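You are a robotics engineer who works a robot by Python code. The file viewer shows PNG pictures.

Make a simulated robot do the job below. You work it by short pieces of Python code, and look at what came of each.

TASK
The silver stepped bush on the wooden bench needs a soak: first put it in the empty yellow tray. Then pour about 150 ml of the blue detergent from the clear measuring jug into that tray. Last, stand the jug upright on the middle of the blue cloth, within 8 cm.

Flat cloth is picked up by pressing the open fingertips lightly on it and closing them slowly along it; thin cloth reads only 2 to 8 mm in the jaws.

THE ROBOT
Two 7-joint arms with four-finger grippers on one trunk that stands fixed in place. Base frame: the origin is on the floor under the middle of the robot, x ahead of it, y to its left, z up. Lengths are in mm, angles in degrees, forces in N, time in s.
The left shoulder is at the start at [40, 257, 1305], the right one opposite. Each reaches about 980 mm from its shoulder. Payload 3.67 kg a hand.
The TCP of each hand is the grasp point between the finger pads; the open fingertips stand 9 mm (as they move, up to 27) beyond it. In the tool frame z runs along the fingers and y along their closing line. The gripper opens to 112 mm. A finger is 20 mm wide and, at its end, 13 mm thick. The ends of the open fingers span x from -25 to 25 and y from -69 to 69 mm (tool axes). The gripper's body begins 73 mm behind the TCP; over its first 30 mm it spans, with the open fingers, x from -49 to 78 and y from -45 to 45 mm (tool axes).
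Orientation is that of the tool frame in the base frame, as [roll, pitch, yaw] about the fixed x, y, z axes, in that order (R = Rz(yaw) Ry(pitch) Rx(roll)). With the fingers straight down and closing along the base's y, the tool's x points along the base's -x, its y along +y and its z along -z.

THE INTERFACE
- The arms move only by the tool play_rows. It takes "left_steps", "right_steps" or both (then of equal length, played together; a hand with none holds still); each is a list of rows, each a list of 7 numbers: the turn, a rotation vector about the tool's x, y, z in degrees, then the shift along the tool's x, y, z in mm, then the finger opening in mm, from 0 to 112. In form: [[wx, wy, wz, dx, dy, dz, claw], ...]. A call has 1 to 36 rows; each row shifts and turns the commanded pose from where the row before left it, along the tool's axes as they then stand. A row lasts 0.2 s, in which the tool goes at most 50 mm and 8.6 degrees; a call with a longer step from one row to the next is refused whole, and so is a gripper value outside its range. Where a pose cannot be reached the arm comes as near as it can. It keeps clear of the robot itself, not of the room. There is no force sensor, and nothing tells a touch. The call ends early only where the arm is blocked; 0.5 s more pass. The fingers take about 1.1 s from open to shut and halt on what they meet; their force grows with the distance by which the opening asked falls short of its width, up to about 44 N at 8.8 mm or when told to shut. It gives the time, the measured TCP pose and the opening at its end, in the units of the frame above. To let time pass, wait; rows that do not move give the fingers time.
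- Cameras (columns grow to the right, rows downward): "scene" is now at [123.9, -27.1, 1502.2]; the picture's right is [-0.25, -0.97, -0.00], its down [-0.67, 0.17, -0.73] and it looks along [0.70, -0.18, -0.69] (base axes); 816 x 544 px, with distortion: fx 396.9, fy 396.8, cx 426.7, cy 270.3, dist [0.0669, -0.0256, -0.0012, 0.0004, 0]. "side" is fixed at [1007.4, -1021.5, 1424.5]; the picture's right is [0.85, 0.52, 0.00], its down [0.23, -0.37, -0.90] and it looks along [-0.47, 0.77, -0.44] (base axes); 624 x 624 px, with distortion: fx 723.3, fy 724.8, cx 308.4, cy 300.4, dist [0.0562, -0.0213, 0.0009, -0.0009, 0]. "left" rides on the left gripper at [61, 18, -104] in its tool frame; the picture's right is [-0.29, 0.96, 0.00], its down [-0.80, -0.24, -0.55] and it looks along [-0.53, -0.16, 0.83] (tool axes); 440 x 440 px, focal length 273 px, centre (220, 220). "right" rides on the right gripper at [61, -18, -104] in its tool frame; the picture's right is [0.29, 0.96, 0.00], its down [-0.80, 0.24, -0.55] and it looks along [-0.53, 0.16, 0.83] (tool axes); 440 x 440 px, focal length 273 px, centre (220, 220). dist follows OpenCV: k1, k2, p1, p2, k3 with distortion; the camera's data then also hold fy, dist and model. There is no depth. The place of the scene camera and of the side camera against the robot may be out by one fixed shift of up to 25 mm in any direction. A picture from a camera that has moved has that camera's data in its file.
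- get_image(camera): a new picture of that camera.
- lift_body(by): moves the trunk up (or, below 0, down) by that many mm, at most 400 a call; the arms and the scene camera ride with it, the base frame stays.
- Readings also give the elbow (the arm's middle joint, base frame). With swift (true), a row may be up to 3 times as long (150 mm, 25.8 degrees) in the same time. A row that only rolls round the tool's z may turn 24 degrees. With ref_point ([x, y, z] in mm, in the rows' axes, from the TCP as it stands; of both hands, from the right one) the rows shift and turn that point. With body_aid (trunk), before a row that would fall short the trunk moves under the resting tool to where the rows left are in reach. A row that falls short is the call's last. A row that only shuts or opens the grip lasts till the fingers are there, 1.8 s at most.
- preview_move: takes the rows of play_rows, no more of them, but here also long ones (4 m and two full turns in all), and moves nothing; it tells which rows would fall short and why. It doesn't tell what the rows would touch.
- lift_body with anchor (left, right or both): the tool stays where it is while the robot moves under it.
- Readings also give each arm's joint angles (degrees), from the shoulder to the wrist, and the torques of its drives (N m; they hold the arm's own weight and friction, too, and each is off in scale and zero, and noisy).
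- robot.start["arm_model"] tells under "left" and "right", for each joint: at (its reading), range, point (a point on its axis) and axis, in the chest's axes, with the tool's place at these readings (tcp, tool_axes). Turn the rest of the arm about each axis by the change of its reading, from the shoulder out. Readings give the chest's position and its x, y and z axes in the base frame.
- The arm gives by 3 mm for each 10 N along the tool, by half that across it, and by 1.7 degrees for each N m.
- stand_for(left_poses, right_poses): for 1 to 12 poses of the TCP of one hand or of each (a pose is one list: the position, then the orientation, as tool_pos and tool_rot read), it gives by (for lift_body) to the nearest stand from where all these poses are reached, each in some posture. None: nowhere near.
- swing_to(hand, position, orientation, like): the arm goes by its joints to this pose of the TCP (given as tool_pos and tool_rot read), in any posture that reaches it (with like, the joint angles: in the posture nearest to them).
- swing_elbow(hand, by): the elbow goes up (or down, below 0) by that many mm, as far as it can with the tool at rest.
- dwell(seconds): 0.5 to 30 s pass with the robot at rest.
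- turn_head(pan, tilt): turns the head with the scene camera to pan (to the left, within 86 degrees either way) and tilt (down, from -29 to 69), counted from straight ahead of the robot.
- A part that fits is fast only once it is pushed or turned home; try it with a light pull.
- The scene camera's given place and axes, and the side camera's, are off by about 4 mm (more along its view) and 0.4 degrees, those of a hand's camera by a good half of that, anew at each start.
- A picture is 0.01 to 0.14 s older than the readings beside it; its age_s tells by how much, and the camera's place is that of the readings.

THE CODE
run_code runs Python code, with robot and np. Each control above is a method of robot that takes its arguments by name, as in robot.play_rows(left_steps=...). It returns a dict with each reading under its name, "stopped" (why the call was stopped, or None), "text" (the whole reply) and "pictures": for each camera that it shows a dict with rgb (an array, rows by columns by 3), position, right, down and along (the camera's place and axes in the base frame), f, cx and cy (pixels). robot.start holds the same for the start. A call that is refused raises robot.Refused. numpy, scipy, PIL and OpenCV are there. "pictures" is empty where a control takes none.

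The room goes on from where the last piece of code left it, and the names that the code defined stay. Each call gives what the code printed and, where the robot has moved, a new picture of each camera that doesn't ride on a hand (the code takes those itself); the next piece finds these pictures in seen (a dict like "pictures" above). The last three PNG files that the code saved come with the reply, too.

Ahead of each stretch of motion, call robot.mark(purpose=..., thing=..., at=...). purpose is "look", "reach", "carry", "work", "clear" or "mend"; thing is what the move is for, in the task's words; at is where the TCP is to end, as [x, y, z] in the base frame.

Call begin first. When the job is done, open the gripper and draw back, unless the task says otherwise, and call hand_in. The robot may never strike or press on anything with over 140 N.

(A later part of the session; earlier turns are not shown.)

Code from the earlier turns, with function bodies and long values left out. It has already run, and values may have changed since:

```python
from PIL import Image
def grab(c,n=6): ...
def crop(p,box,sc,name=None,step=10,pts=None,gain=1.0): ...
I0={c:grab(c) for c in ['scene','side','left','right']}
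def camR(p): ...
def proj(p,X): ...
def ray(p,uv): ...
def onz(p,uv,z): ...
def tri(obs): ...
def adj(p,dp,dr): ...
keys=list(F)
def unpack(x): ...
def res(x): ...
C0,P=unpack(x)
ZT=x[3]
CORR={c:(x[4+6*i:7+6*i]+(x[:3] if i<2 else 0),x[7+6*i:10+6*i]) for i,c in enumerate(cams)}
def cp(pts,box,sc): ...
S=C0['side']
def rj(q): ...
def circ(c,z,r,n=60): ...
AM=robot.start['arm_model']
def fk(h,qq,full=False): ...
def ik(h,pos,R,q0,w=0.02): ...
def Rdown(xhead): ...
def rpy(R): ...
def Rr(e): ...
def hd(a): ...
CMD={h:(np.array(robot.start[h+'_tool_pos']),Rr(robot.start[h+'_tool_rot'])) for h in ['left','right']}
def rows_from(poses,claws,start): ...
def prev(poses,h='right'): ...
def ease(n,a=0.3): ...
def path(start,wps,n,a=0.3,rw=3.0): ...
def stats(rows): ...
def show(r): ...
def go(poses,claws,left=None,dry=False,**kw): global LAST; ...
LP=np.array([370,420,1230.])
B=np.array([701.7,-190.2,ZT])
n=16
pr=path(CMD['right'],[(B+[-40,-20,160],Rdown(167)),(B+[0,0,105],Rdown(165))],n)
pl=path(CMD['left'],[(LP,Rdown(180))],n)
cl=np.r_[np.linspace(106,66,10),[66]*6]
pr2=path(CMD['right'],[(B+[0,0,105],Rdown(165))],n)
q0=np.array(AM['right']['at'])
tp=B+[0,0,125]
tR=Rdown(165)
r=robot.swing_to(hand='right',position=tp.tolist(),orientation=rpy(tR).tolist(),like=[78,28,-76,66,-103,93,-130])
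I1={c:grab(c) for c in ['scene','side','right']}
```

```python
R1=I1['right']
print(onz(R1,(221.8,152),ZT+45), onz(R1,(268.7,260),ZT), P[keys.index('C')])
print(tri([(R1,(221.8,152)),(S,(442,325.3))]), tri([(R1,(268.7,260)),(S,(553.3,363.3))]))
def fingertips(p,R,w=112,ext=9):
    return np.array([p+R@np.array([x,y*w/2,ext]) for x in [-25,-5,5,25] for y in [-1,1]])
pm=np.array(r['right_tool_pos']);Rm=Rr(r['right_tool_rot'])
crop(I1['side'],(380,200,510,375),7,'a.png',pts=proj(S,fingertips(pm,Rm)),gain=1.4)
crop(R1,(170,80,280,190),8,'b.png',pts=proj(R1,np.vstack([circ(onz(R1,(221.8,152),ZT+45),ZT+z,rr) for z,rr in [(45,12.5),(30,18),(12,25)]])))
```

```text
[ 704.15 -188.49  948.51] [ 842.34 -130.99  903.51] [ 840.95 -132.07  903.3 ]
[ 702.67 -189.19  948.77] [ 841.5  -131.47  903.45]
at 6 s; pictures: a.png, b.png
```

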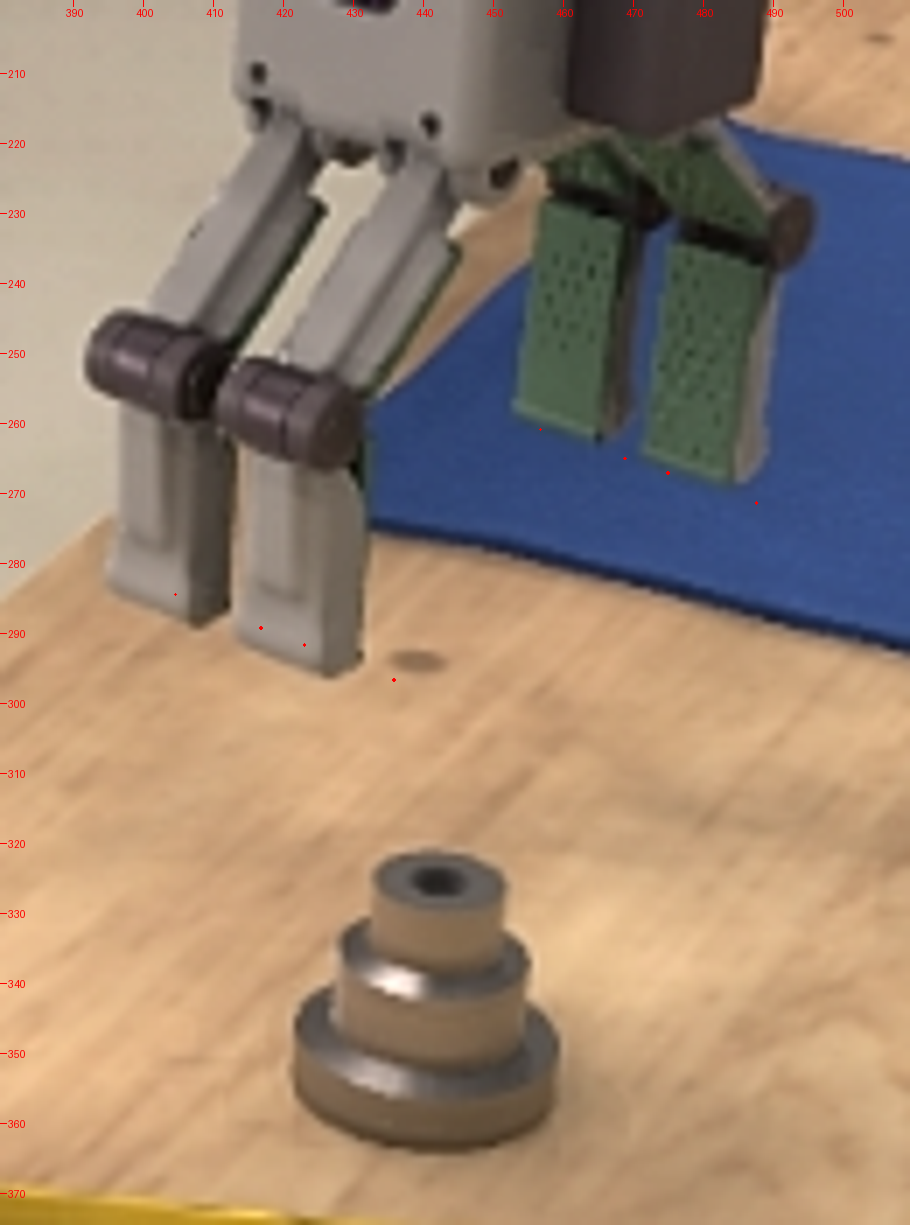

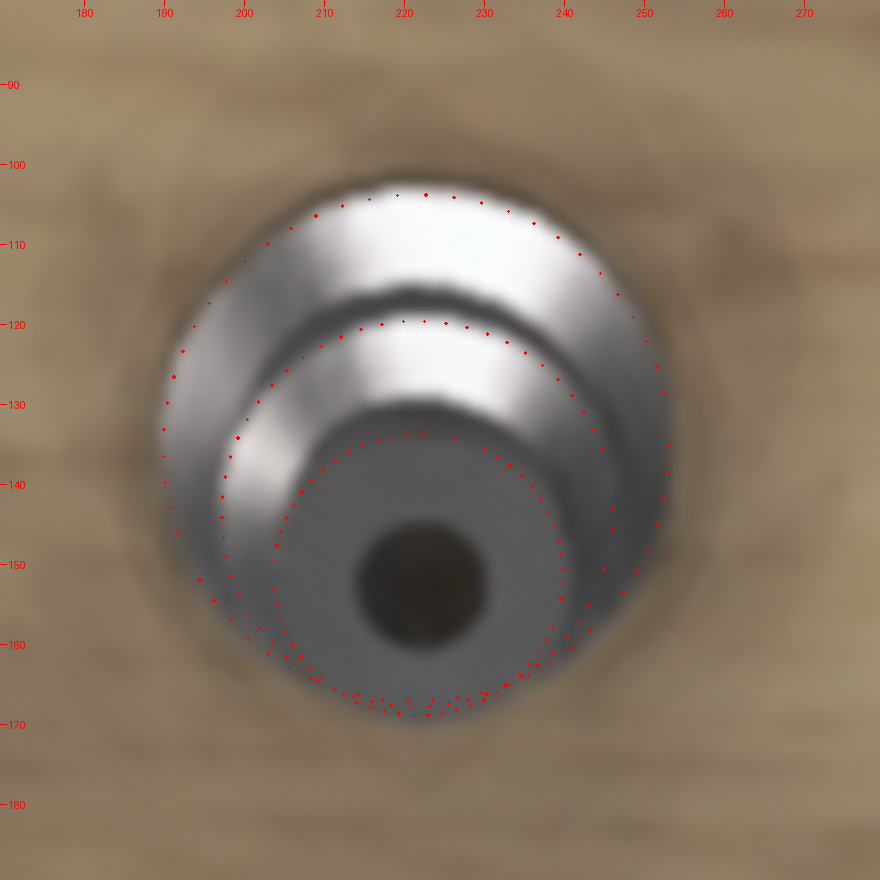

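```python
ft=fingertips(pm,Rm)
print(proj(R1,ft))
crop(R1,(0,80,130,240),7,'a.png',pts=proj(R1,ft),gain=1.6)
crop(R1,(290,160,440,320),7,'b.png',pts=proj(R1,ft),gain=1.6)
sc1=adj(I1['scene'],*CORR['scene'])
print(proj(sc1,[P[0],P[1],P[2]]))
crop(I1['scene'],(380,180,490,310),9,'c.png',pts=proj(sc1,np.vstack([ft,P[:3]])))
```

```text
[[ 94.47 214.01]
 [303.28 263.23]
 [ 96.48 177.92]
 [320.76 235.45]
 [ 97.62 157.42]
 [330.52 219.93]
 [100.24 110.34]
 [352.54 184.95]]
[[433.15 258.89]
 [467.88 300.41]
 [350.77 317.9 ]]
at 6 s; pictures: a.png, b.png, c.png
```

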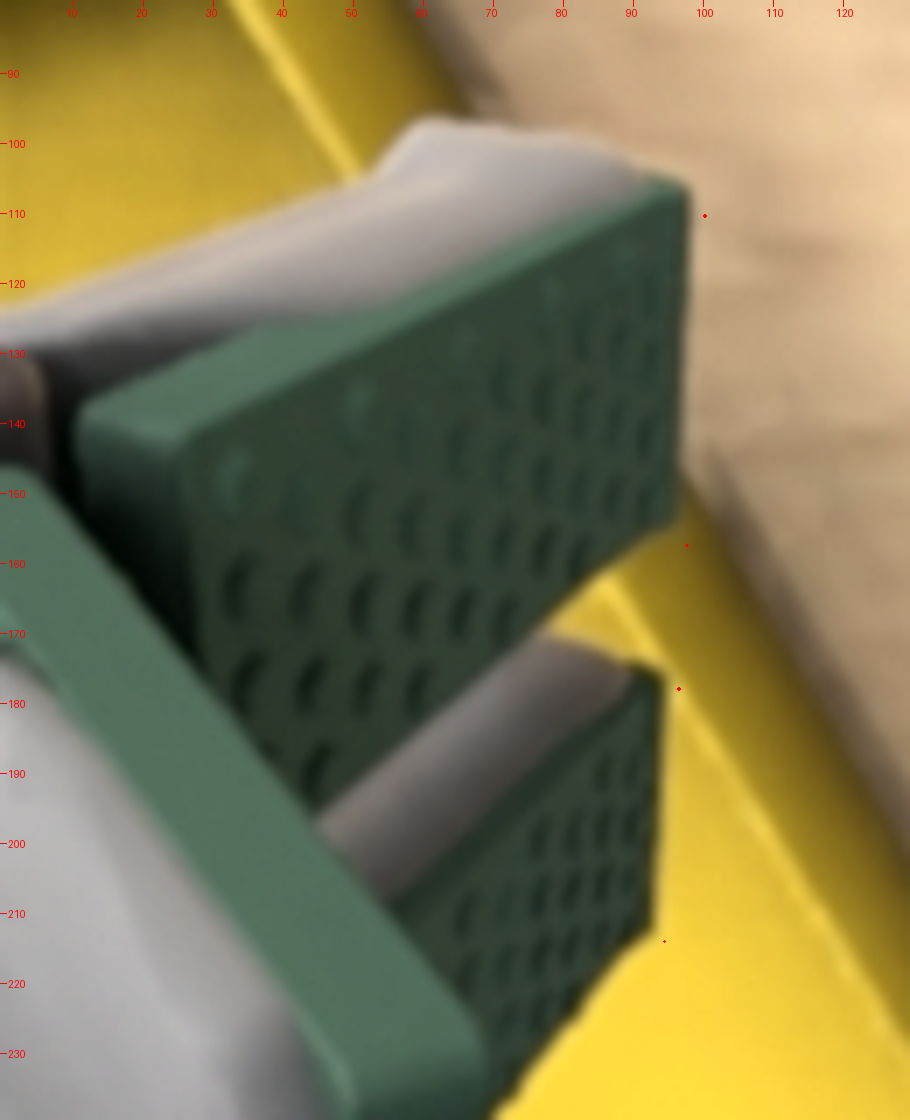

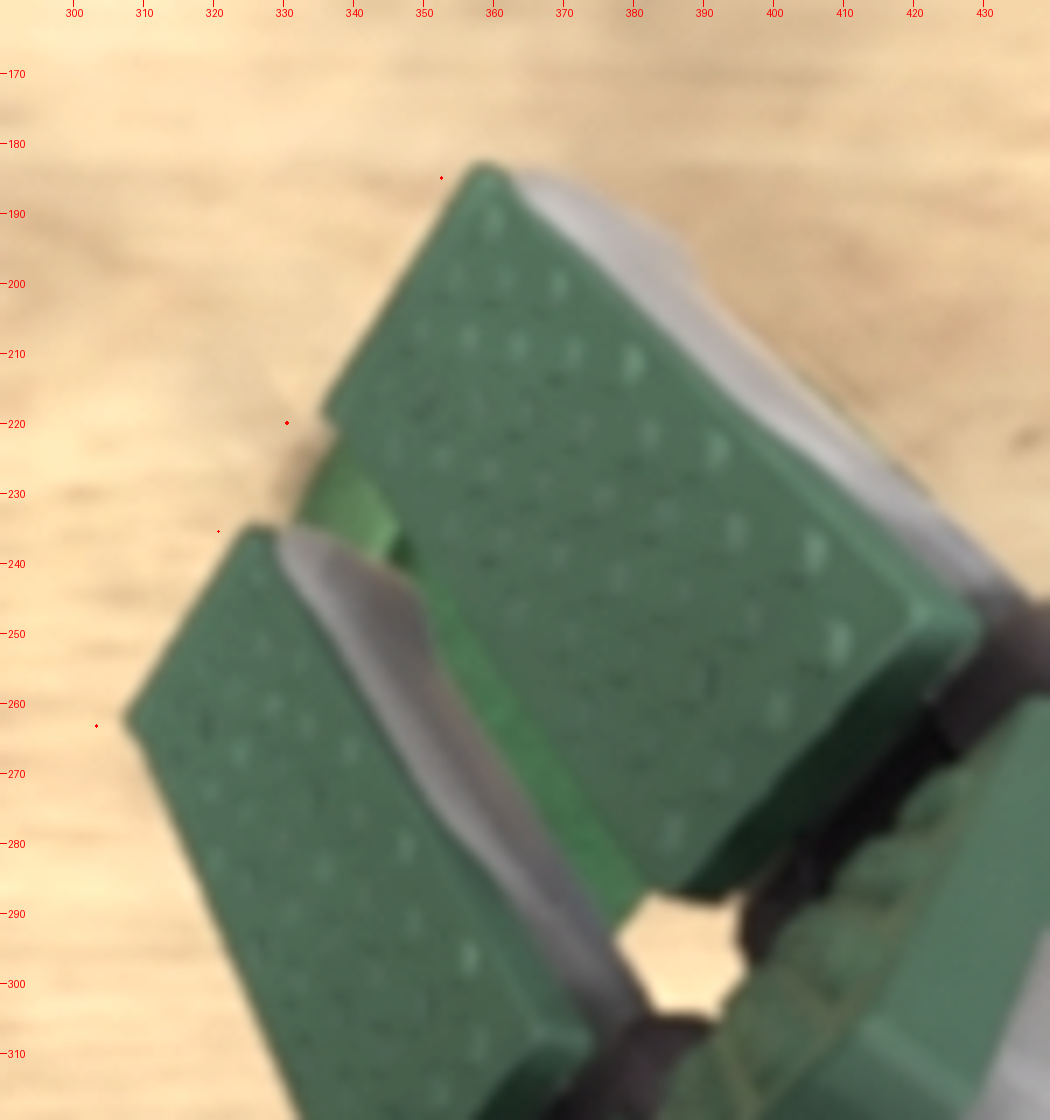

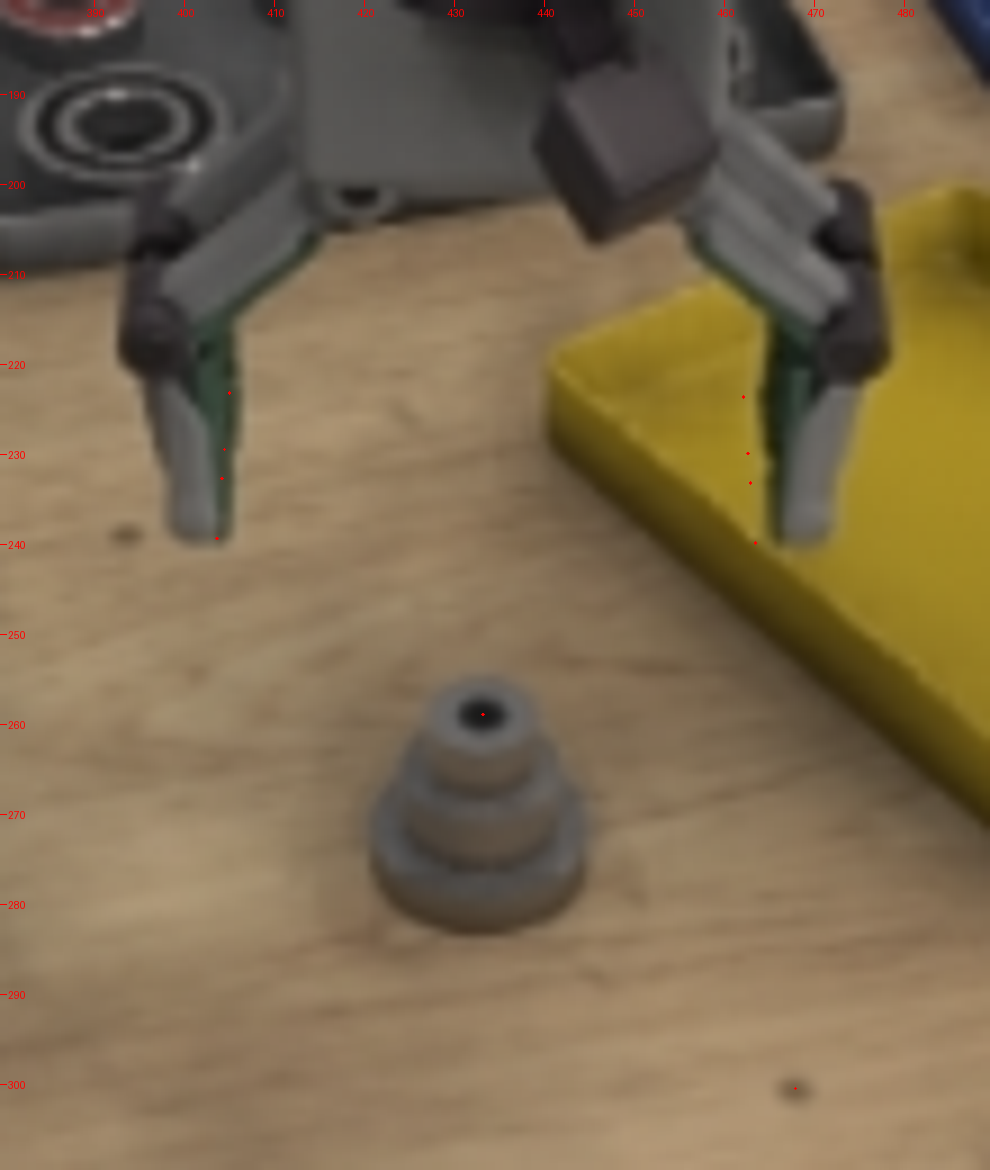

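```python
OFF=np.array([3.5,2.3,-3.2])
ZT0=ZT; ZT=ZT0+OFF[2]
CORR2={c:(CORR[c][0]+OFF,CORR[c][1]) for c in ['scene','side']}
S=adj(I0['side'],*CORR2['side'])
def cal(p,c): return adj(p,*CORR2[c])
B=np.array([705,-188.1,ZT]); JC=np.array([598.1,-595,ZT0])+OFF; TC=np.array([775.7,-351.2,ZT0])+OFF
tp=B+[0,0,43.5]
pr=path(CMD['right'],[(tp,Rdown(165))],8,a=0.4)
robot.mark(purpose='reach',thing='silver stepped bush',at=tp.tolist())
r=go(pr,[98,84,72,62,58,58,58,58])
if r:
    I2={c:grab(c) for c in ['scene','side','right']}
    crop(I2['side'],(390,260,500,375),8,'a.png',gain=1.3)
    crop(I2['right'],(0,0,440,440),2,'b.png',step=40)
    crop(I2['scene'],(390,220,480,300),9,'c.png')
```

```text
{'right_steps': (8, np.float64(0.0), np.float64(17.1))} every row is in reach
stopped None
t 7.9
right_tool_pos [705.3, -190.4, 944.8]
right_tool_rot [-180.0, -0.3, 165.1]
right_gripper_width 58.0
right_joint angles [72.2, 26.8, -78.5, 62.1, -105.6, 85.4, -130.7]
right_joint torques [30.8, 1.84, 9.9, 4.02, 0.02, 0.05, 0.02]
right_elbow [354.9, -388.6, 1211.2]
chest position [7.8, -0.9, 1305.0]
at 8 s; pictures: scene, side, a.png, b.png, c.png
```

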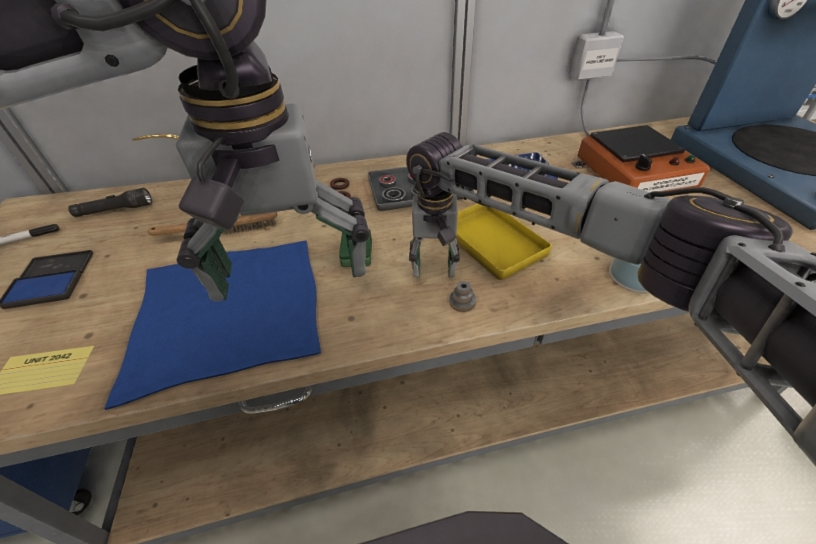

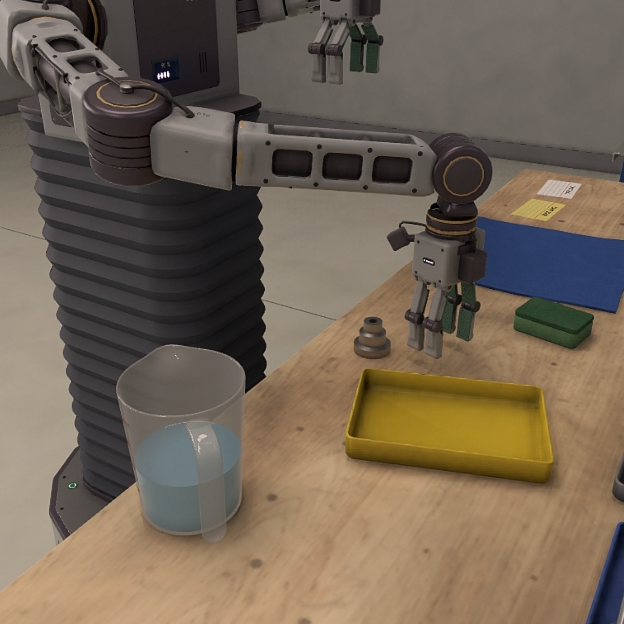

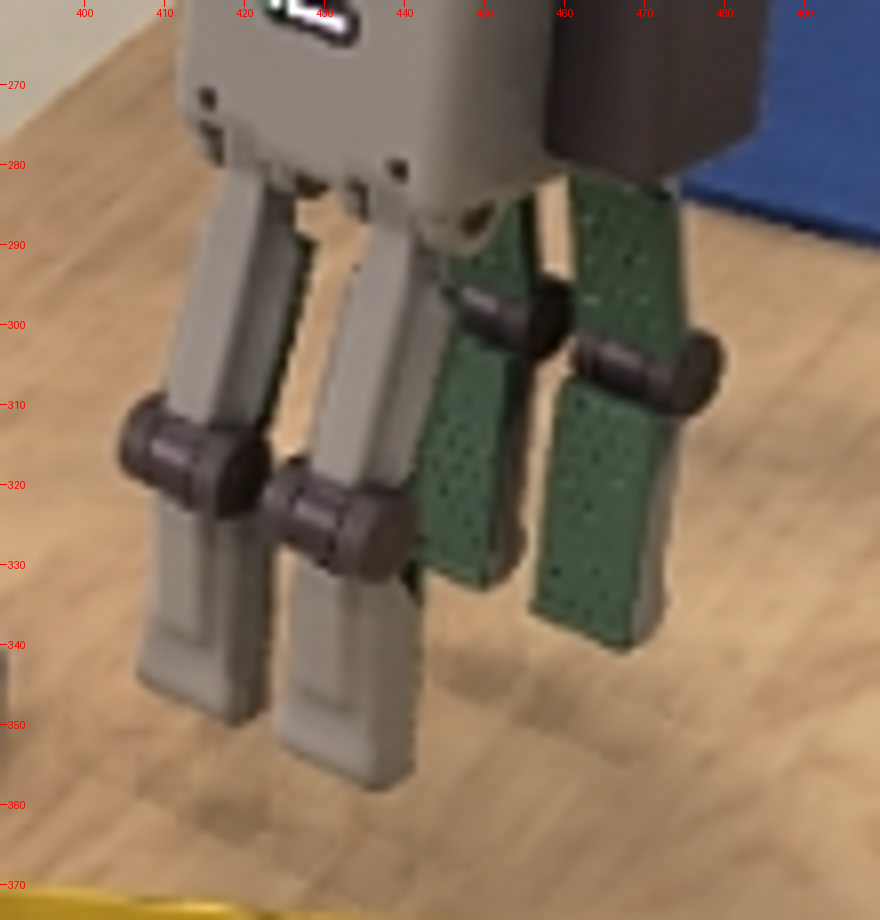

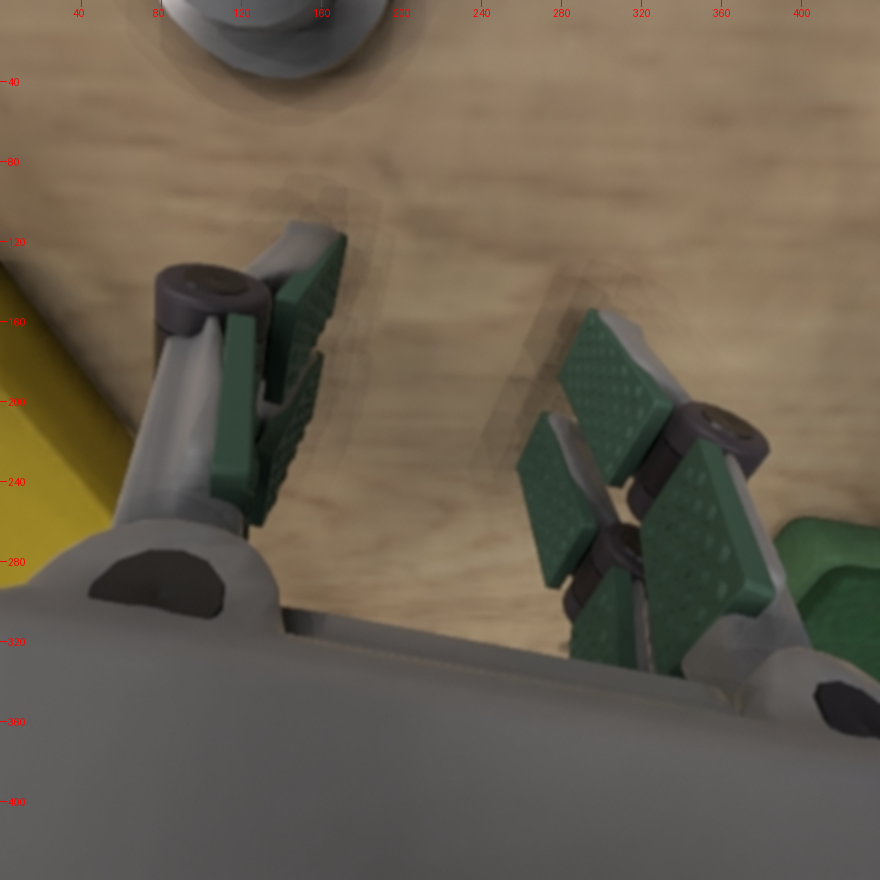

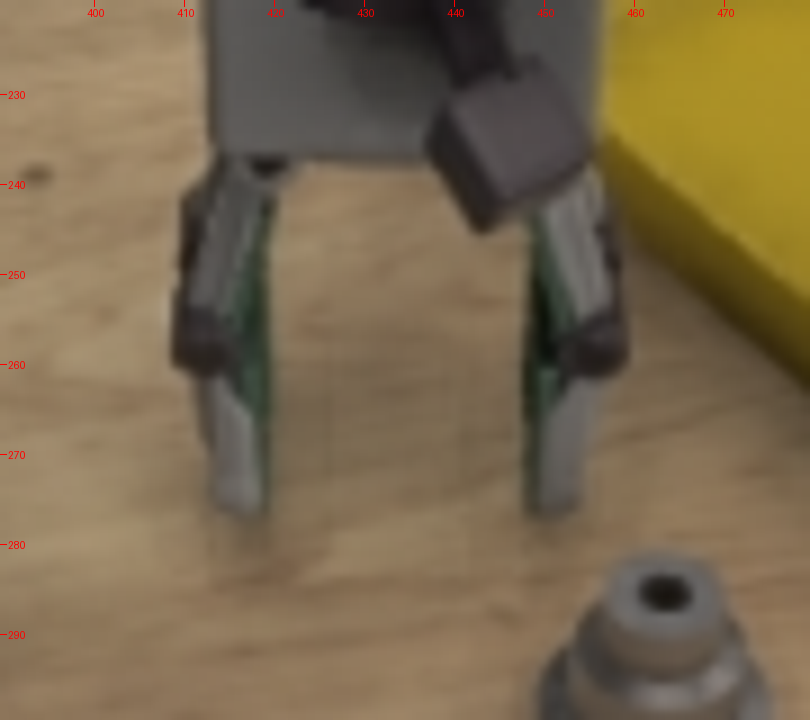

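```python
crop(I2['side'],(340,305,405,370),12,'a.png',gain=1.2)
sc2=cal(I2['scene'],'scene')
X=tri([(sc2,(463.3,285.3)),(S,(372.8,320.6))]); print(X, onz(sc2,(463.3,285.3),ZT+45),onz(S,(372.8,320.6),ZT+45))
print(proj(sc2,np.array([P[3],P[2]])+OFF))
d=np.abs(I2['side']['rgb'].astype(int)-I0['side']['rgb']).max(2); d2=np.abs(I2['scene']['rgb'].astype(int)-I1['scene']['rgb']).max(2)
Image.fromarray(np.clip(d*4,0,255).astype(np.uint8)).save('b.png')
pm=np.array(r['right_tool_pos']);Rm=Rr(r['right_tool_rot'])
crop(I2['side'],(390,260,500,375),8,'c.png',gain=1.3,pts=proj(S,fingertips(pm,Rm,58,25)))
```

```text
[ 618.73 -224.45  945.17] [ 618.66 -224.38  945.31] [ 618.82 -224.74  945.31]
[[393.61 238.79]
 [350.73 317.93]]
at 8 s; pictures: a.png, b.png, c.png
```

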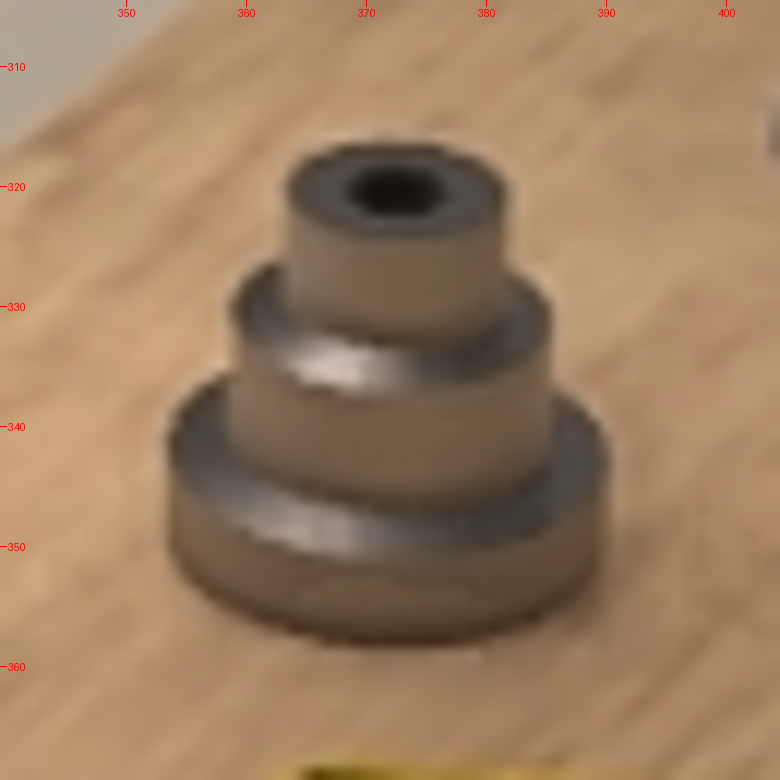

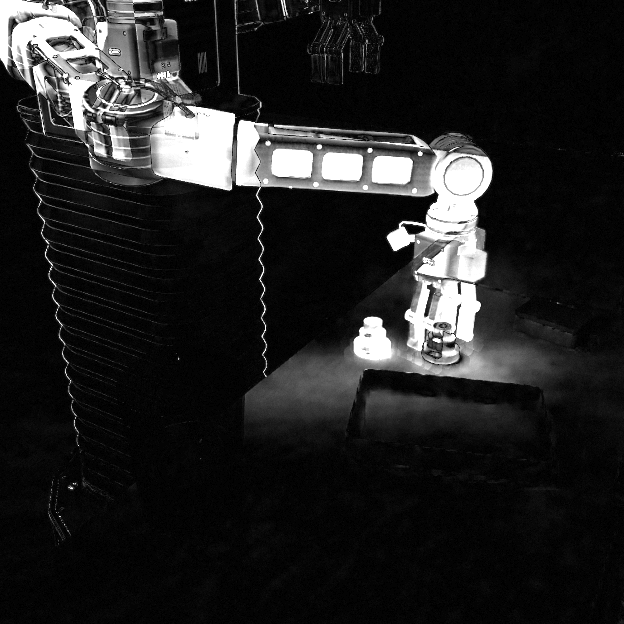

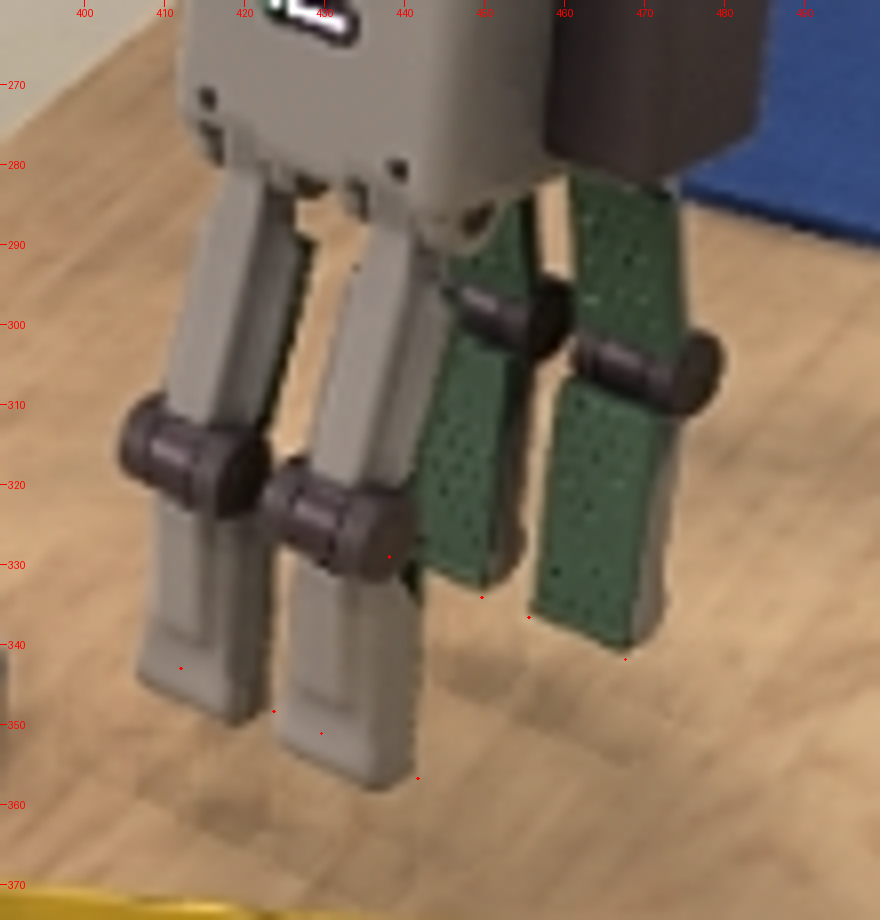

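```python
B=np.array([618.7,-224.5,ZT]); tp=B+[0,0,42.5]
p0=CMD['right'][0]; Rb=Rdown(165)
pr=path(CMD['right'],[(p0+[-8,-3,32],Rb),((p0+tp)/2+[0,0,52],Rb),(tp+[4,2,36],Rb),(tp,Rb)],11,a=0.3)
print(np.array([p for p,_ in pr]).round(0))
robot.mark(purpose='mend',thing='silver stepped bush',at=tp.tolist())
r=go(pr,62)
if r:
    I2={c:grab(c) for c in ['scene','side','right']}
    crop(I2['side'],(320,260,430,375),8,'a.png',gain=1.3)
    crop(I2['right'],(0,0,440,440),2,'b.png',step=40,pts=proj(I2['right'],np.vstack([circ(B,ZT+z,rr) for z,rr in [(45,12.5),(30,18),(12,25)]])))
```

```text
[[ 705. -188.  947.]
 [ 704. -189.  957.]
 [ 699. -191.  973.]
 [ 687. -195.  986.]
 [ 668. -204.  994.]
 [ 649. -212.  993.]
 [ 629. -220.  985.]
 [ 621. -223.  974.]
 [ 619. -224.  957.]
 [ 619. -224.  946.]
 [ 619. -224.  943.]]
{'right_steps': (11, np.float64(0.0), np.float64(23.1))} every row is in reach
stopped None
t 10.5
right_tool_pos [618.8, -224.0, 941.9]
right_tool_rot [-180.0, -0.4, 165.1]
right_gripper_width 61.9
right_joint angles [68.2, 42.7, -78.6, 86.6, -105.6, 85.4, -122.1]
right_joint torques [26.42, 3.4, 11.66, 3.76, 0.12, 0.03, -0.06]
right_elbow [298.8, -471.0, 1210.3]
chest position [7.3, -1.3, 1305.0]
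at 11 s; pictures: scene, side, a.png, b.png
```

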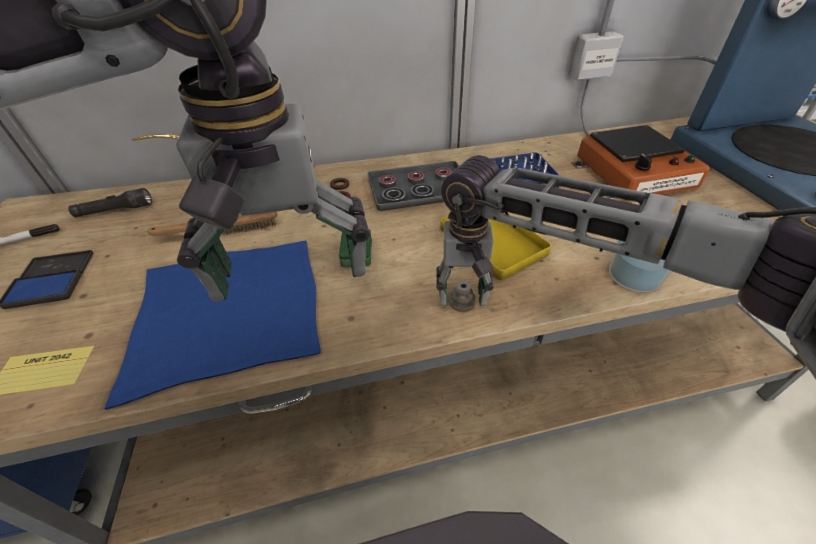

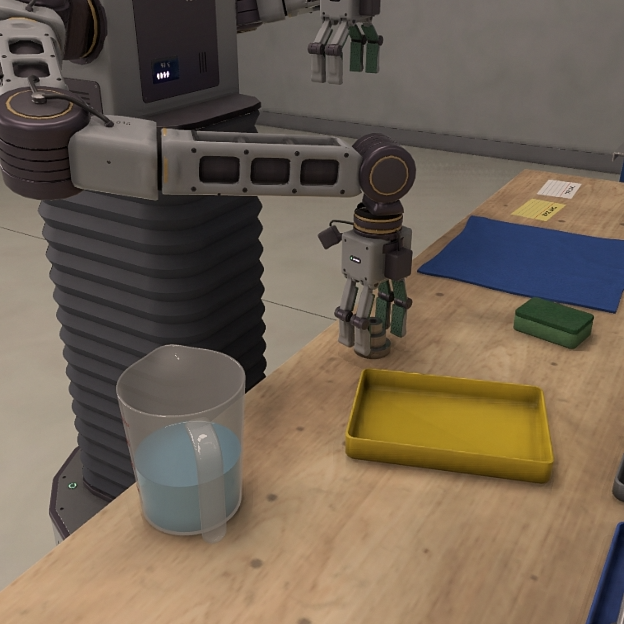

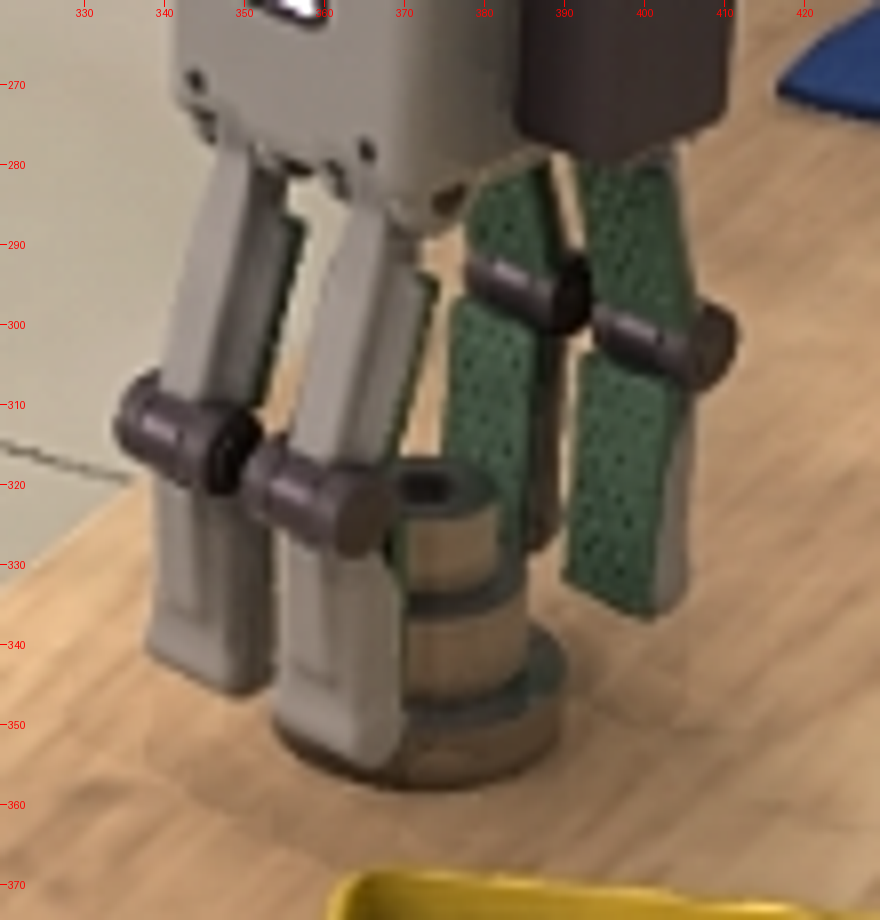

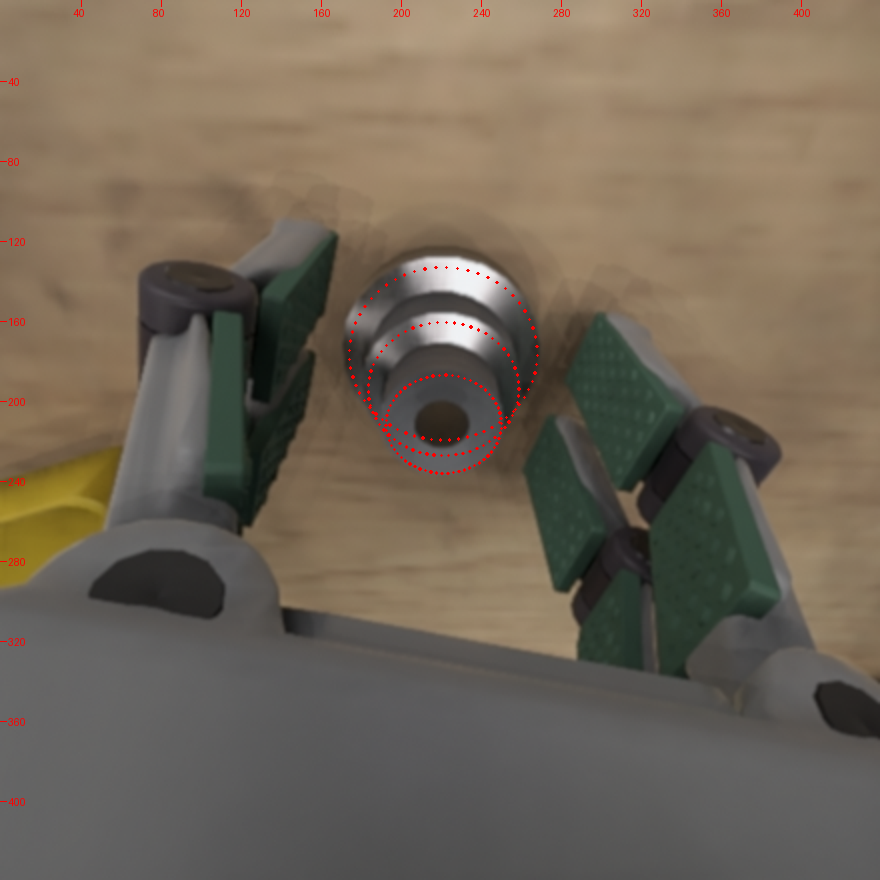

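```python
robot.mark(purpose='reach',thing='silver stepped bush',at=tp.tolist())
r=robot.play_rows(right_steps=[[0,0,0,0,0,0,22]]); show(r)
I2={c:grab(c,3) for c in ['side','right']}
crop(I2['side'],(320,260,430,375),6,'a.png',gain=1.3)
crop(I2['right'],(0,0,440,440),2,'b.png',step=40)
```

```text
stopped None
t 11.3
right_tool_pos [619.3, -224.1, 942.1]
right_tool_rot [-180.0, -0.2, 165.1]
right_gripper_width 32.5
right_joint angles [68.2, 42.7, -78.6, 86.6, -105.8, 85.3, -122.1]
right_joint torques [27.35, 2.78, 11.81, 3.44, 0.02, 0.23, -0.01]
right_elbow [298.8, -471.0, 1210.3]
chest position [7.4, -1.2, 1305.0]
at 11 s; pictures: scene, side, a.png, b.png
```

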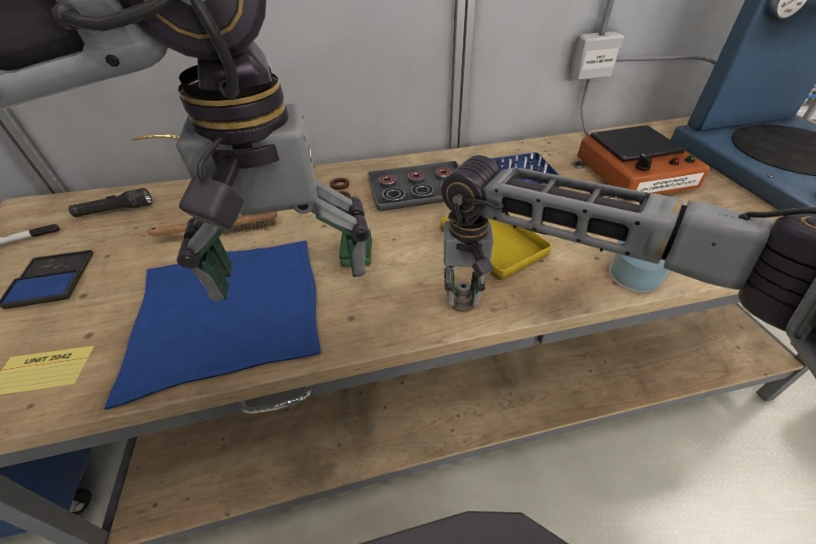

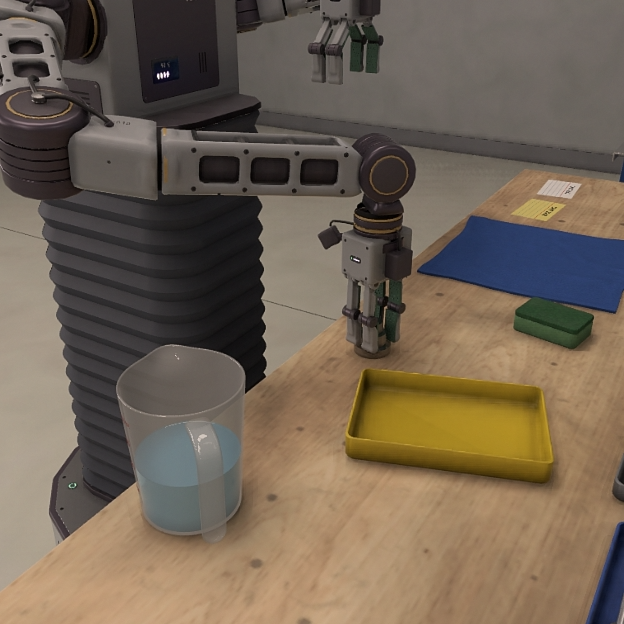

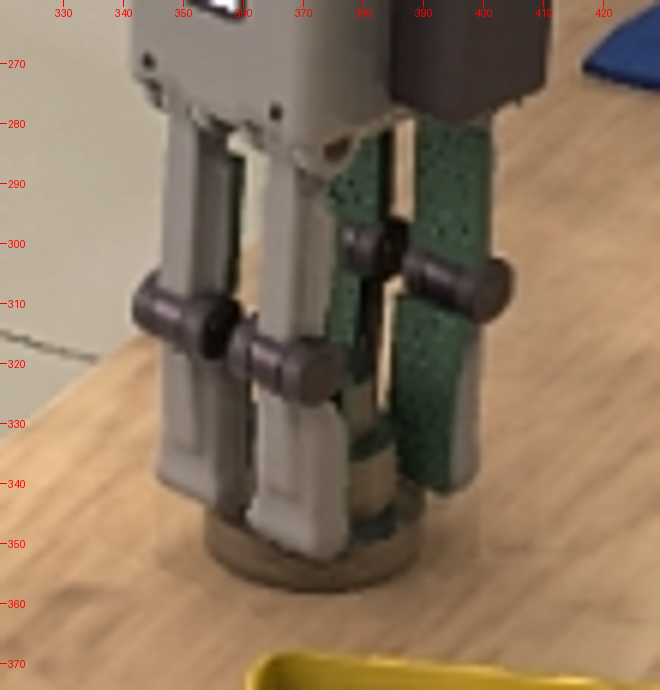

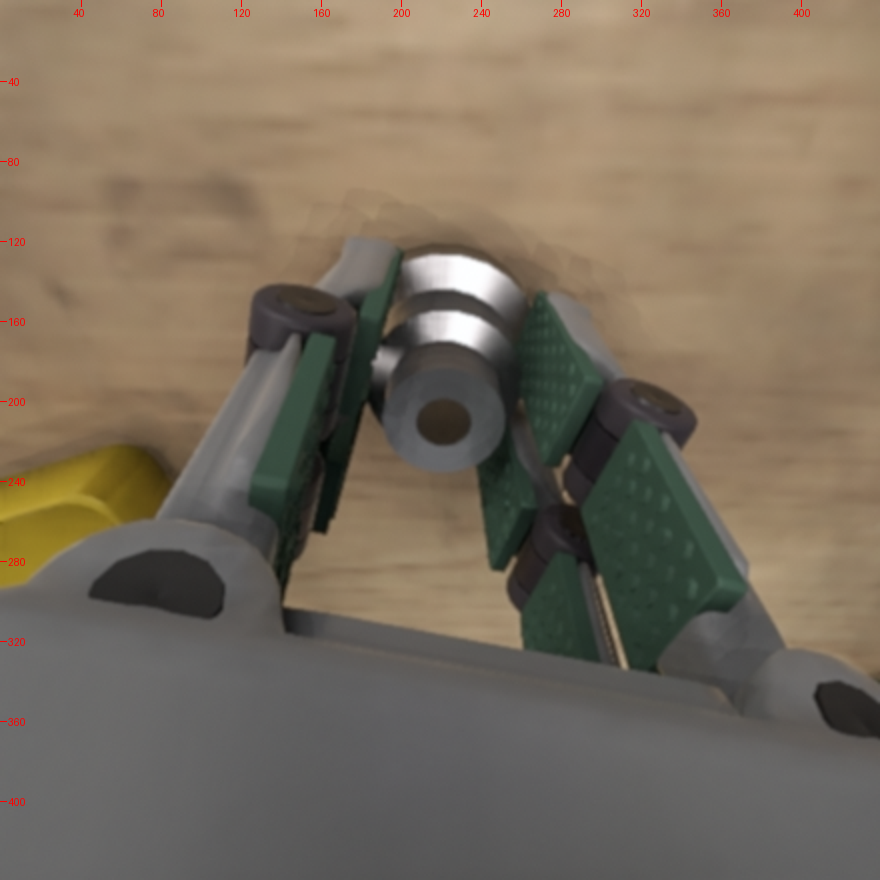

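```python
BT=TC-50*hd(20); g=CMD['right'][0][2]-ZT
p0=CMD['right'][0]; tp=BT+[0,0,g+45]; Rt=Rdown(160)
n=13
pr=path(CMD['right'],[(p0+[2,-2,40],Rb),((p0+BT+[0,0,g])/2+[0,0,72],Rdown(162)),(tp,Rt)],n,a=0.35)
pl=path(CMD['left'],[(LP,Rdown(180))],n)
print(np.array([p for p,_ in pr]).round(0))
robot.mark(purpose='carry',thing='silver stepped bush',at=(BT+[0,0,g+3]).tolist())
r=go(pr,22,left=pl)
if r:
    print(r['left_tool_pos'],r['left_joint angles'],r['left_elbow'])
    I2={c:grab(c,3) for c in ['scene','side','right']}
    crop(I2['side'],(330,290,570,495),4,'a.png',gain=1.1)
    crop(I2['right'],(0,0,440,440),2,'b.png',step=40)
```

```text
[[ 619. -225.  945.]
 [ 619. -225.  955.]
 [ 620. -225.  972.]
 [ 622. -228.  987.]
 [ 634. -243. 1000.]
 [ 653. -266. 1010.]
 [ 672. -290. 1015.]
 [ 687. -310. 1014.]
 [ 703. -330. 1009.]
 [ 717. -346. 1001.]
 [ 726. -358.  994.]
 [ 731. -364.  989.]
 [ 732. -366.  988.]]
{'right_steps': (13, np.float64(0.8), np.float64(31.3)), 'left_steps': (13, np.float64(0.0), np.float64(42.5))} every row is in reach
stopped None
t 15.0
right_tool_pos [733.7, -365.8, 987.9]
right_tool_rot [-179.9, 0.0, 159.9]
right_gripper_width 32.5
right_joint angles [75.8, 36.2, -75.7, 52.4, -102.6, 87.4, -144.8]
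right_joint torques [33.81, 3.15, 10.15, 3.25, 0.12, 0.12, -0.05]
right_elbow [331.8, -437.0, 1237.2]
chest position [6.6, 1.2, 1303.0]
[369.1, 422.5, 1229.9] [95.4, 95.3, -71.0, 127.7, -75.0, 109.2, -145.1] [36.1, 608.1, 1315.0]
at 15 s; pictures: scene, side, a.png, b.png
```

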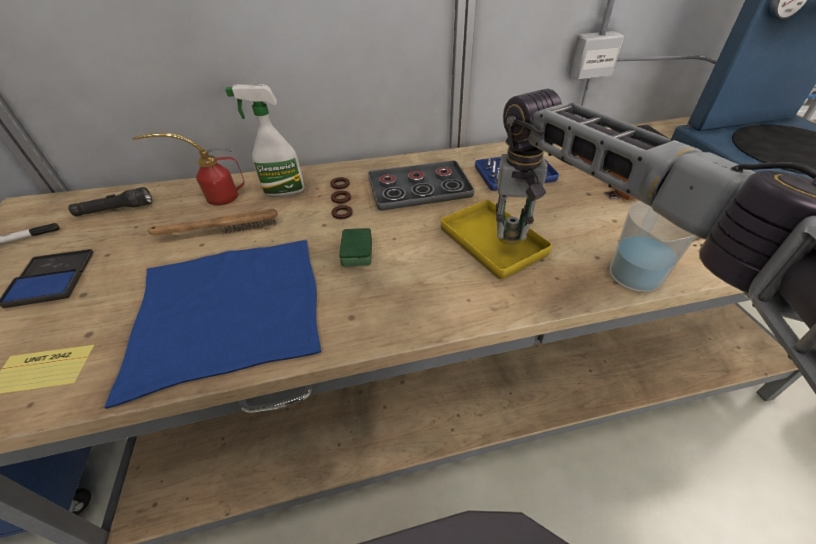

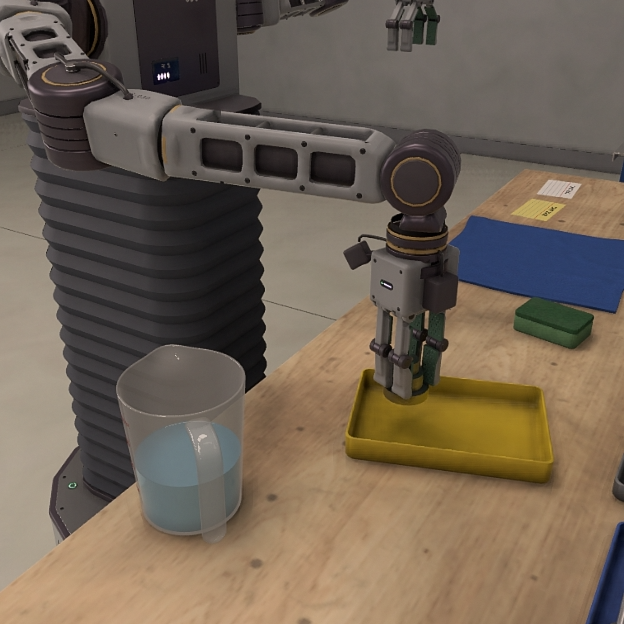

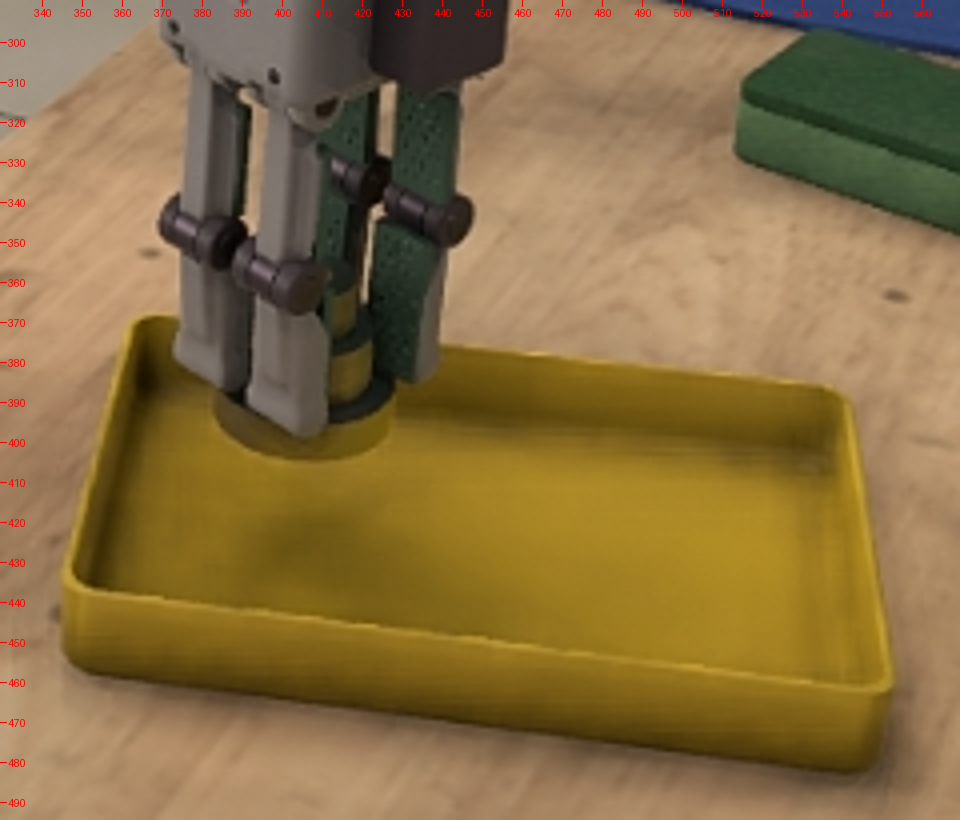

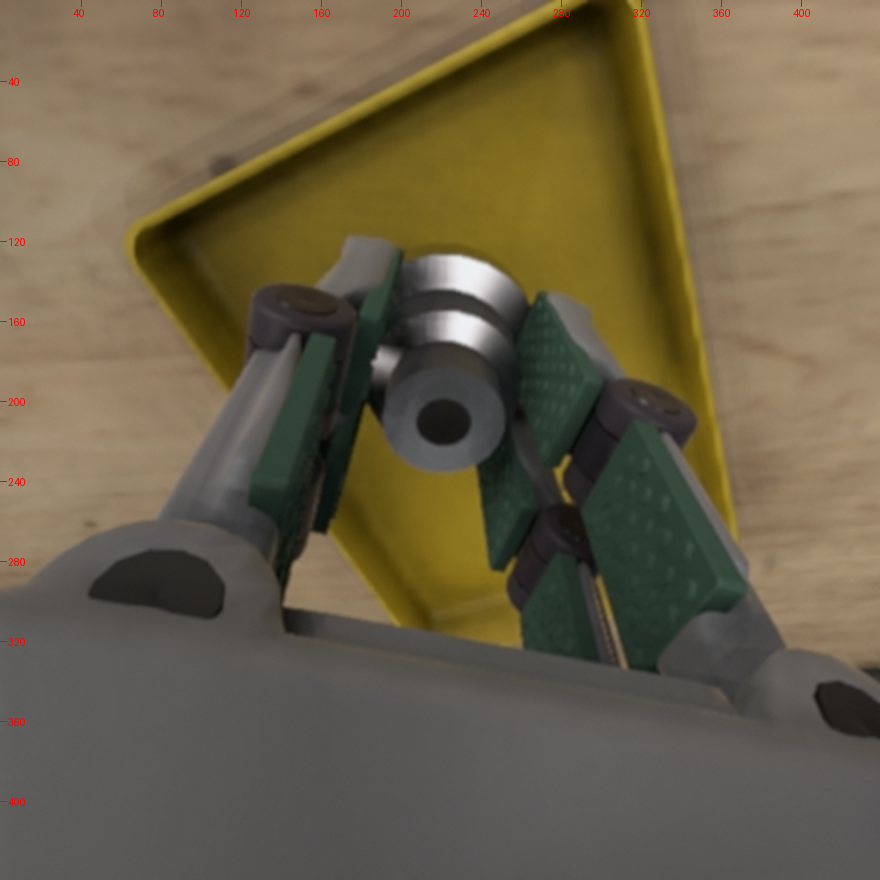

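```python
I3=I2
crop(I3['scene'],(590,170,760,310),7,'c.png')
tp=BT+[0,0,44.2]
pr=path(CMD['right'],[(tp,Rt)],6,a=0.45)
robot.mark(purpose='carry',thing='silver stepped bush',at=tp.tolist())
r=go(pr,22)
if r and abs(r['right_tool_pos'][2]-tp[2])<3:
    robot.mark(purpose='clear',thing='silver stepped bush',at=tp.tolist())
    r=robot.play_rows(right_steps=[[0,0,0,0,0,0,54]]); show(r)
I2={c:grab(c,3) for c in ['scene','side','right']}
crop(I2['side'],(330,290,570,495),4,'a.png',gain=1.1)
crop(I2['right'],(0,0,440,440),2,'b.png',step=40)
```

```text
{'right_steps': (6, np.float64(0.0), np.float64(12.1))} every row is in reach
stopped None
t 16.5
right_tool_pos [734.0, -364.9, 946.1]
right_tool_rot [-179.9, -0.1, 159.9]
right_gripper_width 32.5
right_joint angles [73.1, 34.4, -76.4, 48.9, -103.0, 83.7, -146.3]
right_joint torques [31.05, 3.88, 8.42, 3.29, -0.02, -0.06, 0.02]
right_elbow [337.7, -428.2, 1220.8]
chest position [4.5, 1.3, 1303.1]
stopped None
t 17.3
right_tool_pos [734.3, -366.9, 944.2]
right_tool_rot [-179.9, -0.1, 159.9]
right_gripper_width 53.6
right_joint angles [73.0, 34.2, -76.5, 48.8, -103.0, 83.6, -146.3]
right_joint torques [31.2, 3.86, 8.35, 3.48, 0.11, 0.13, 0.02]
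right_elbow [336.2, -426.6, 1220.9]
chest position [5.0, 0.9, 1303.1]
at 17 s; pictures: scene, side, c.png, a.png, b.png
```

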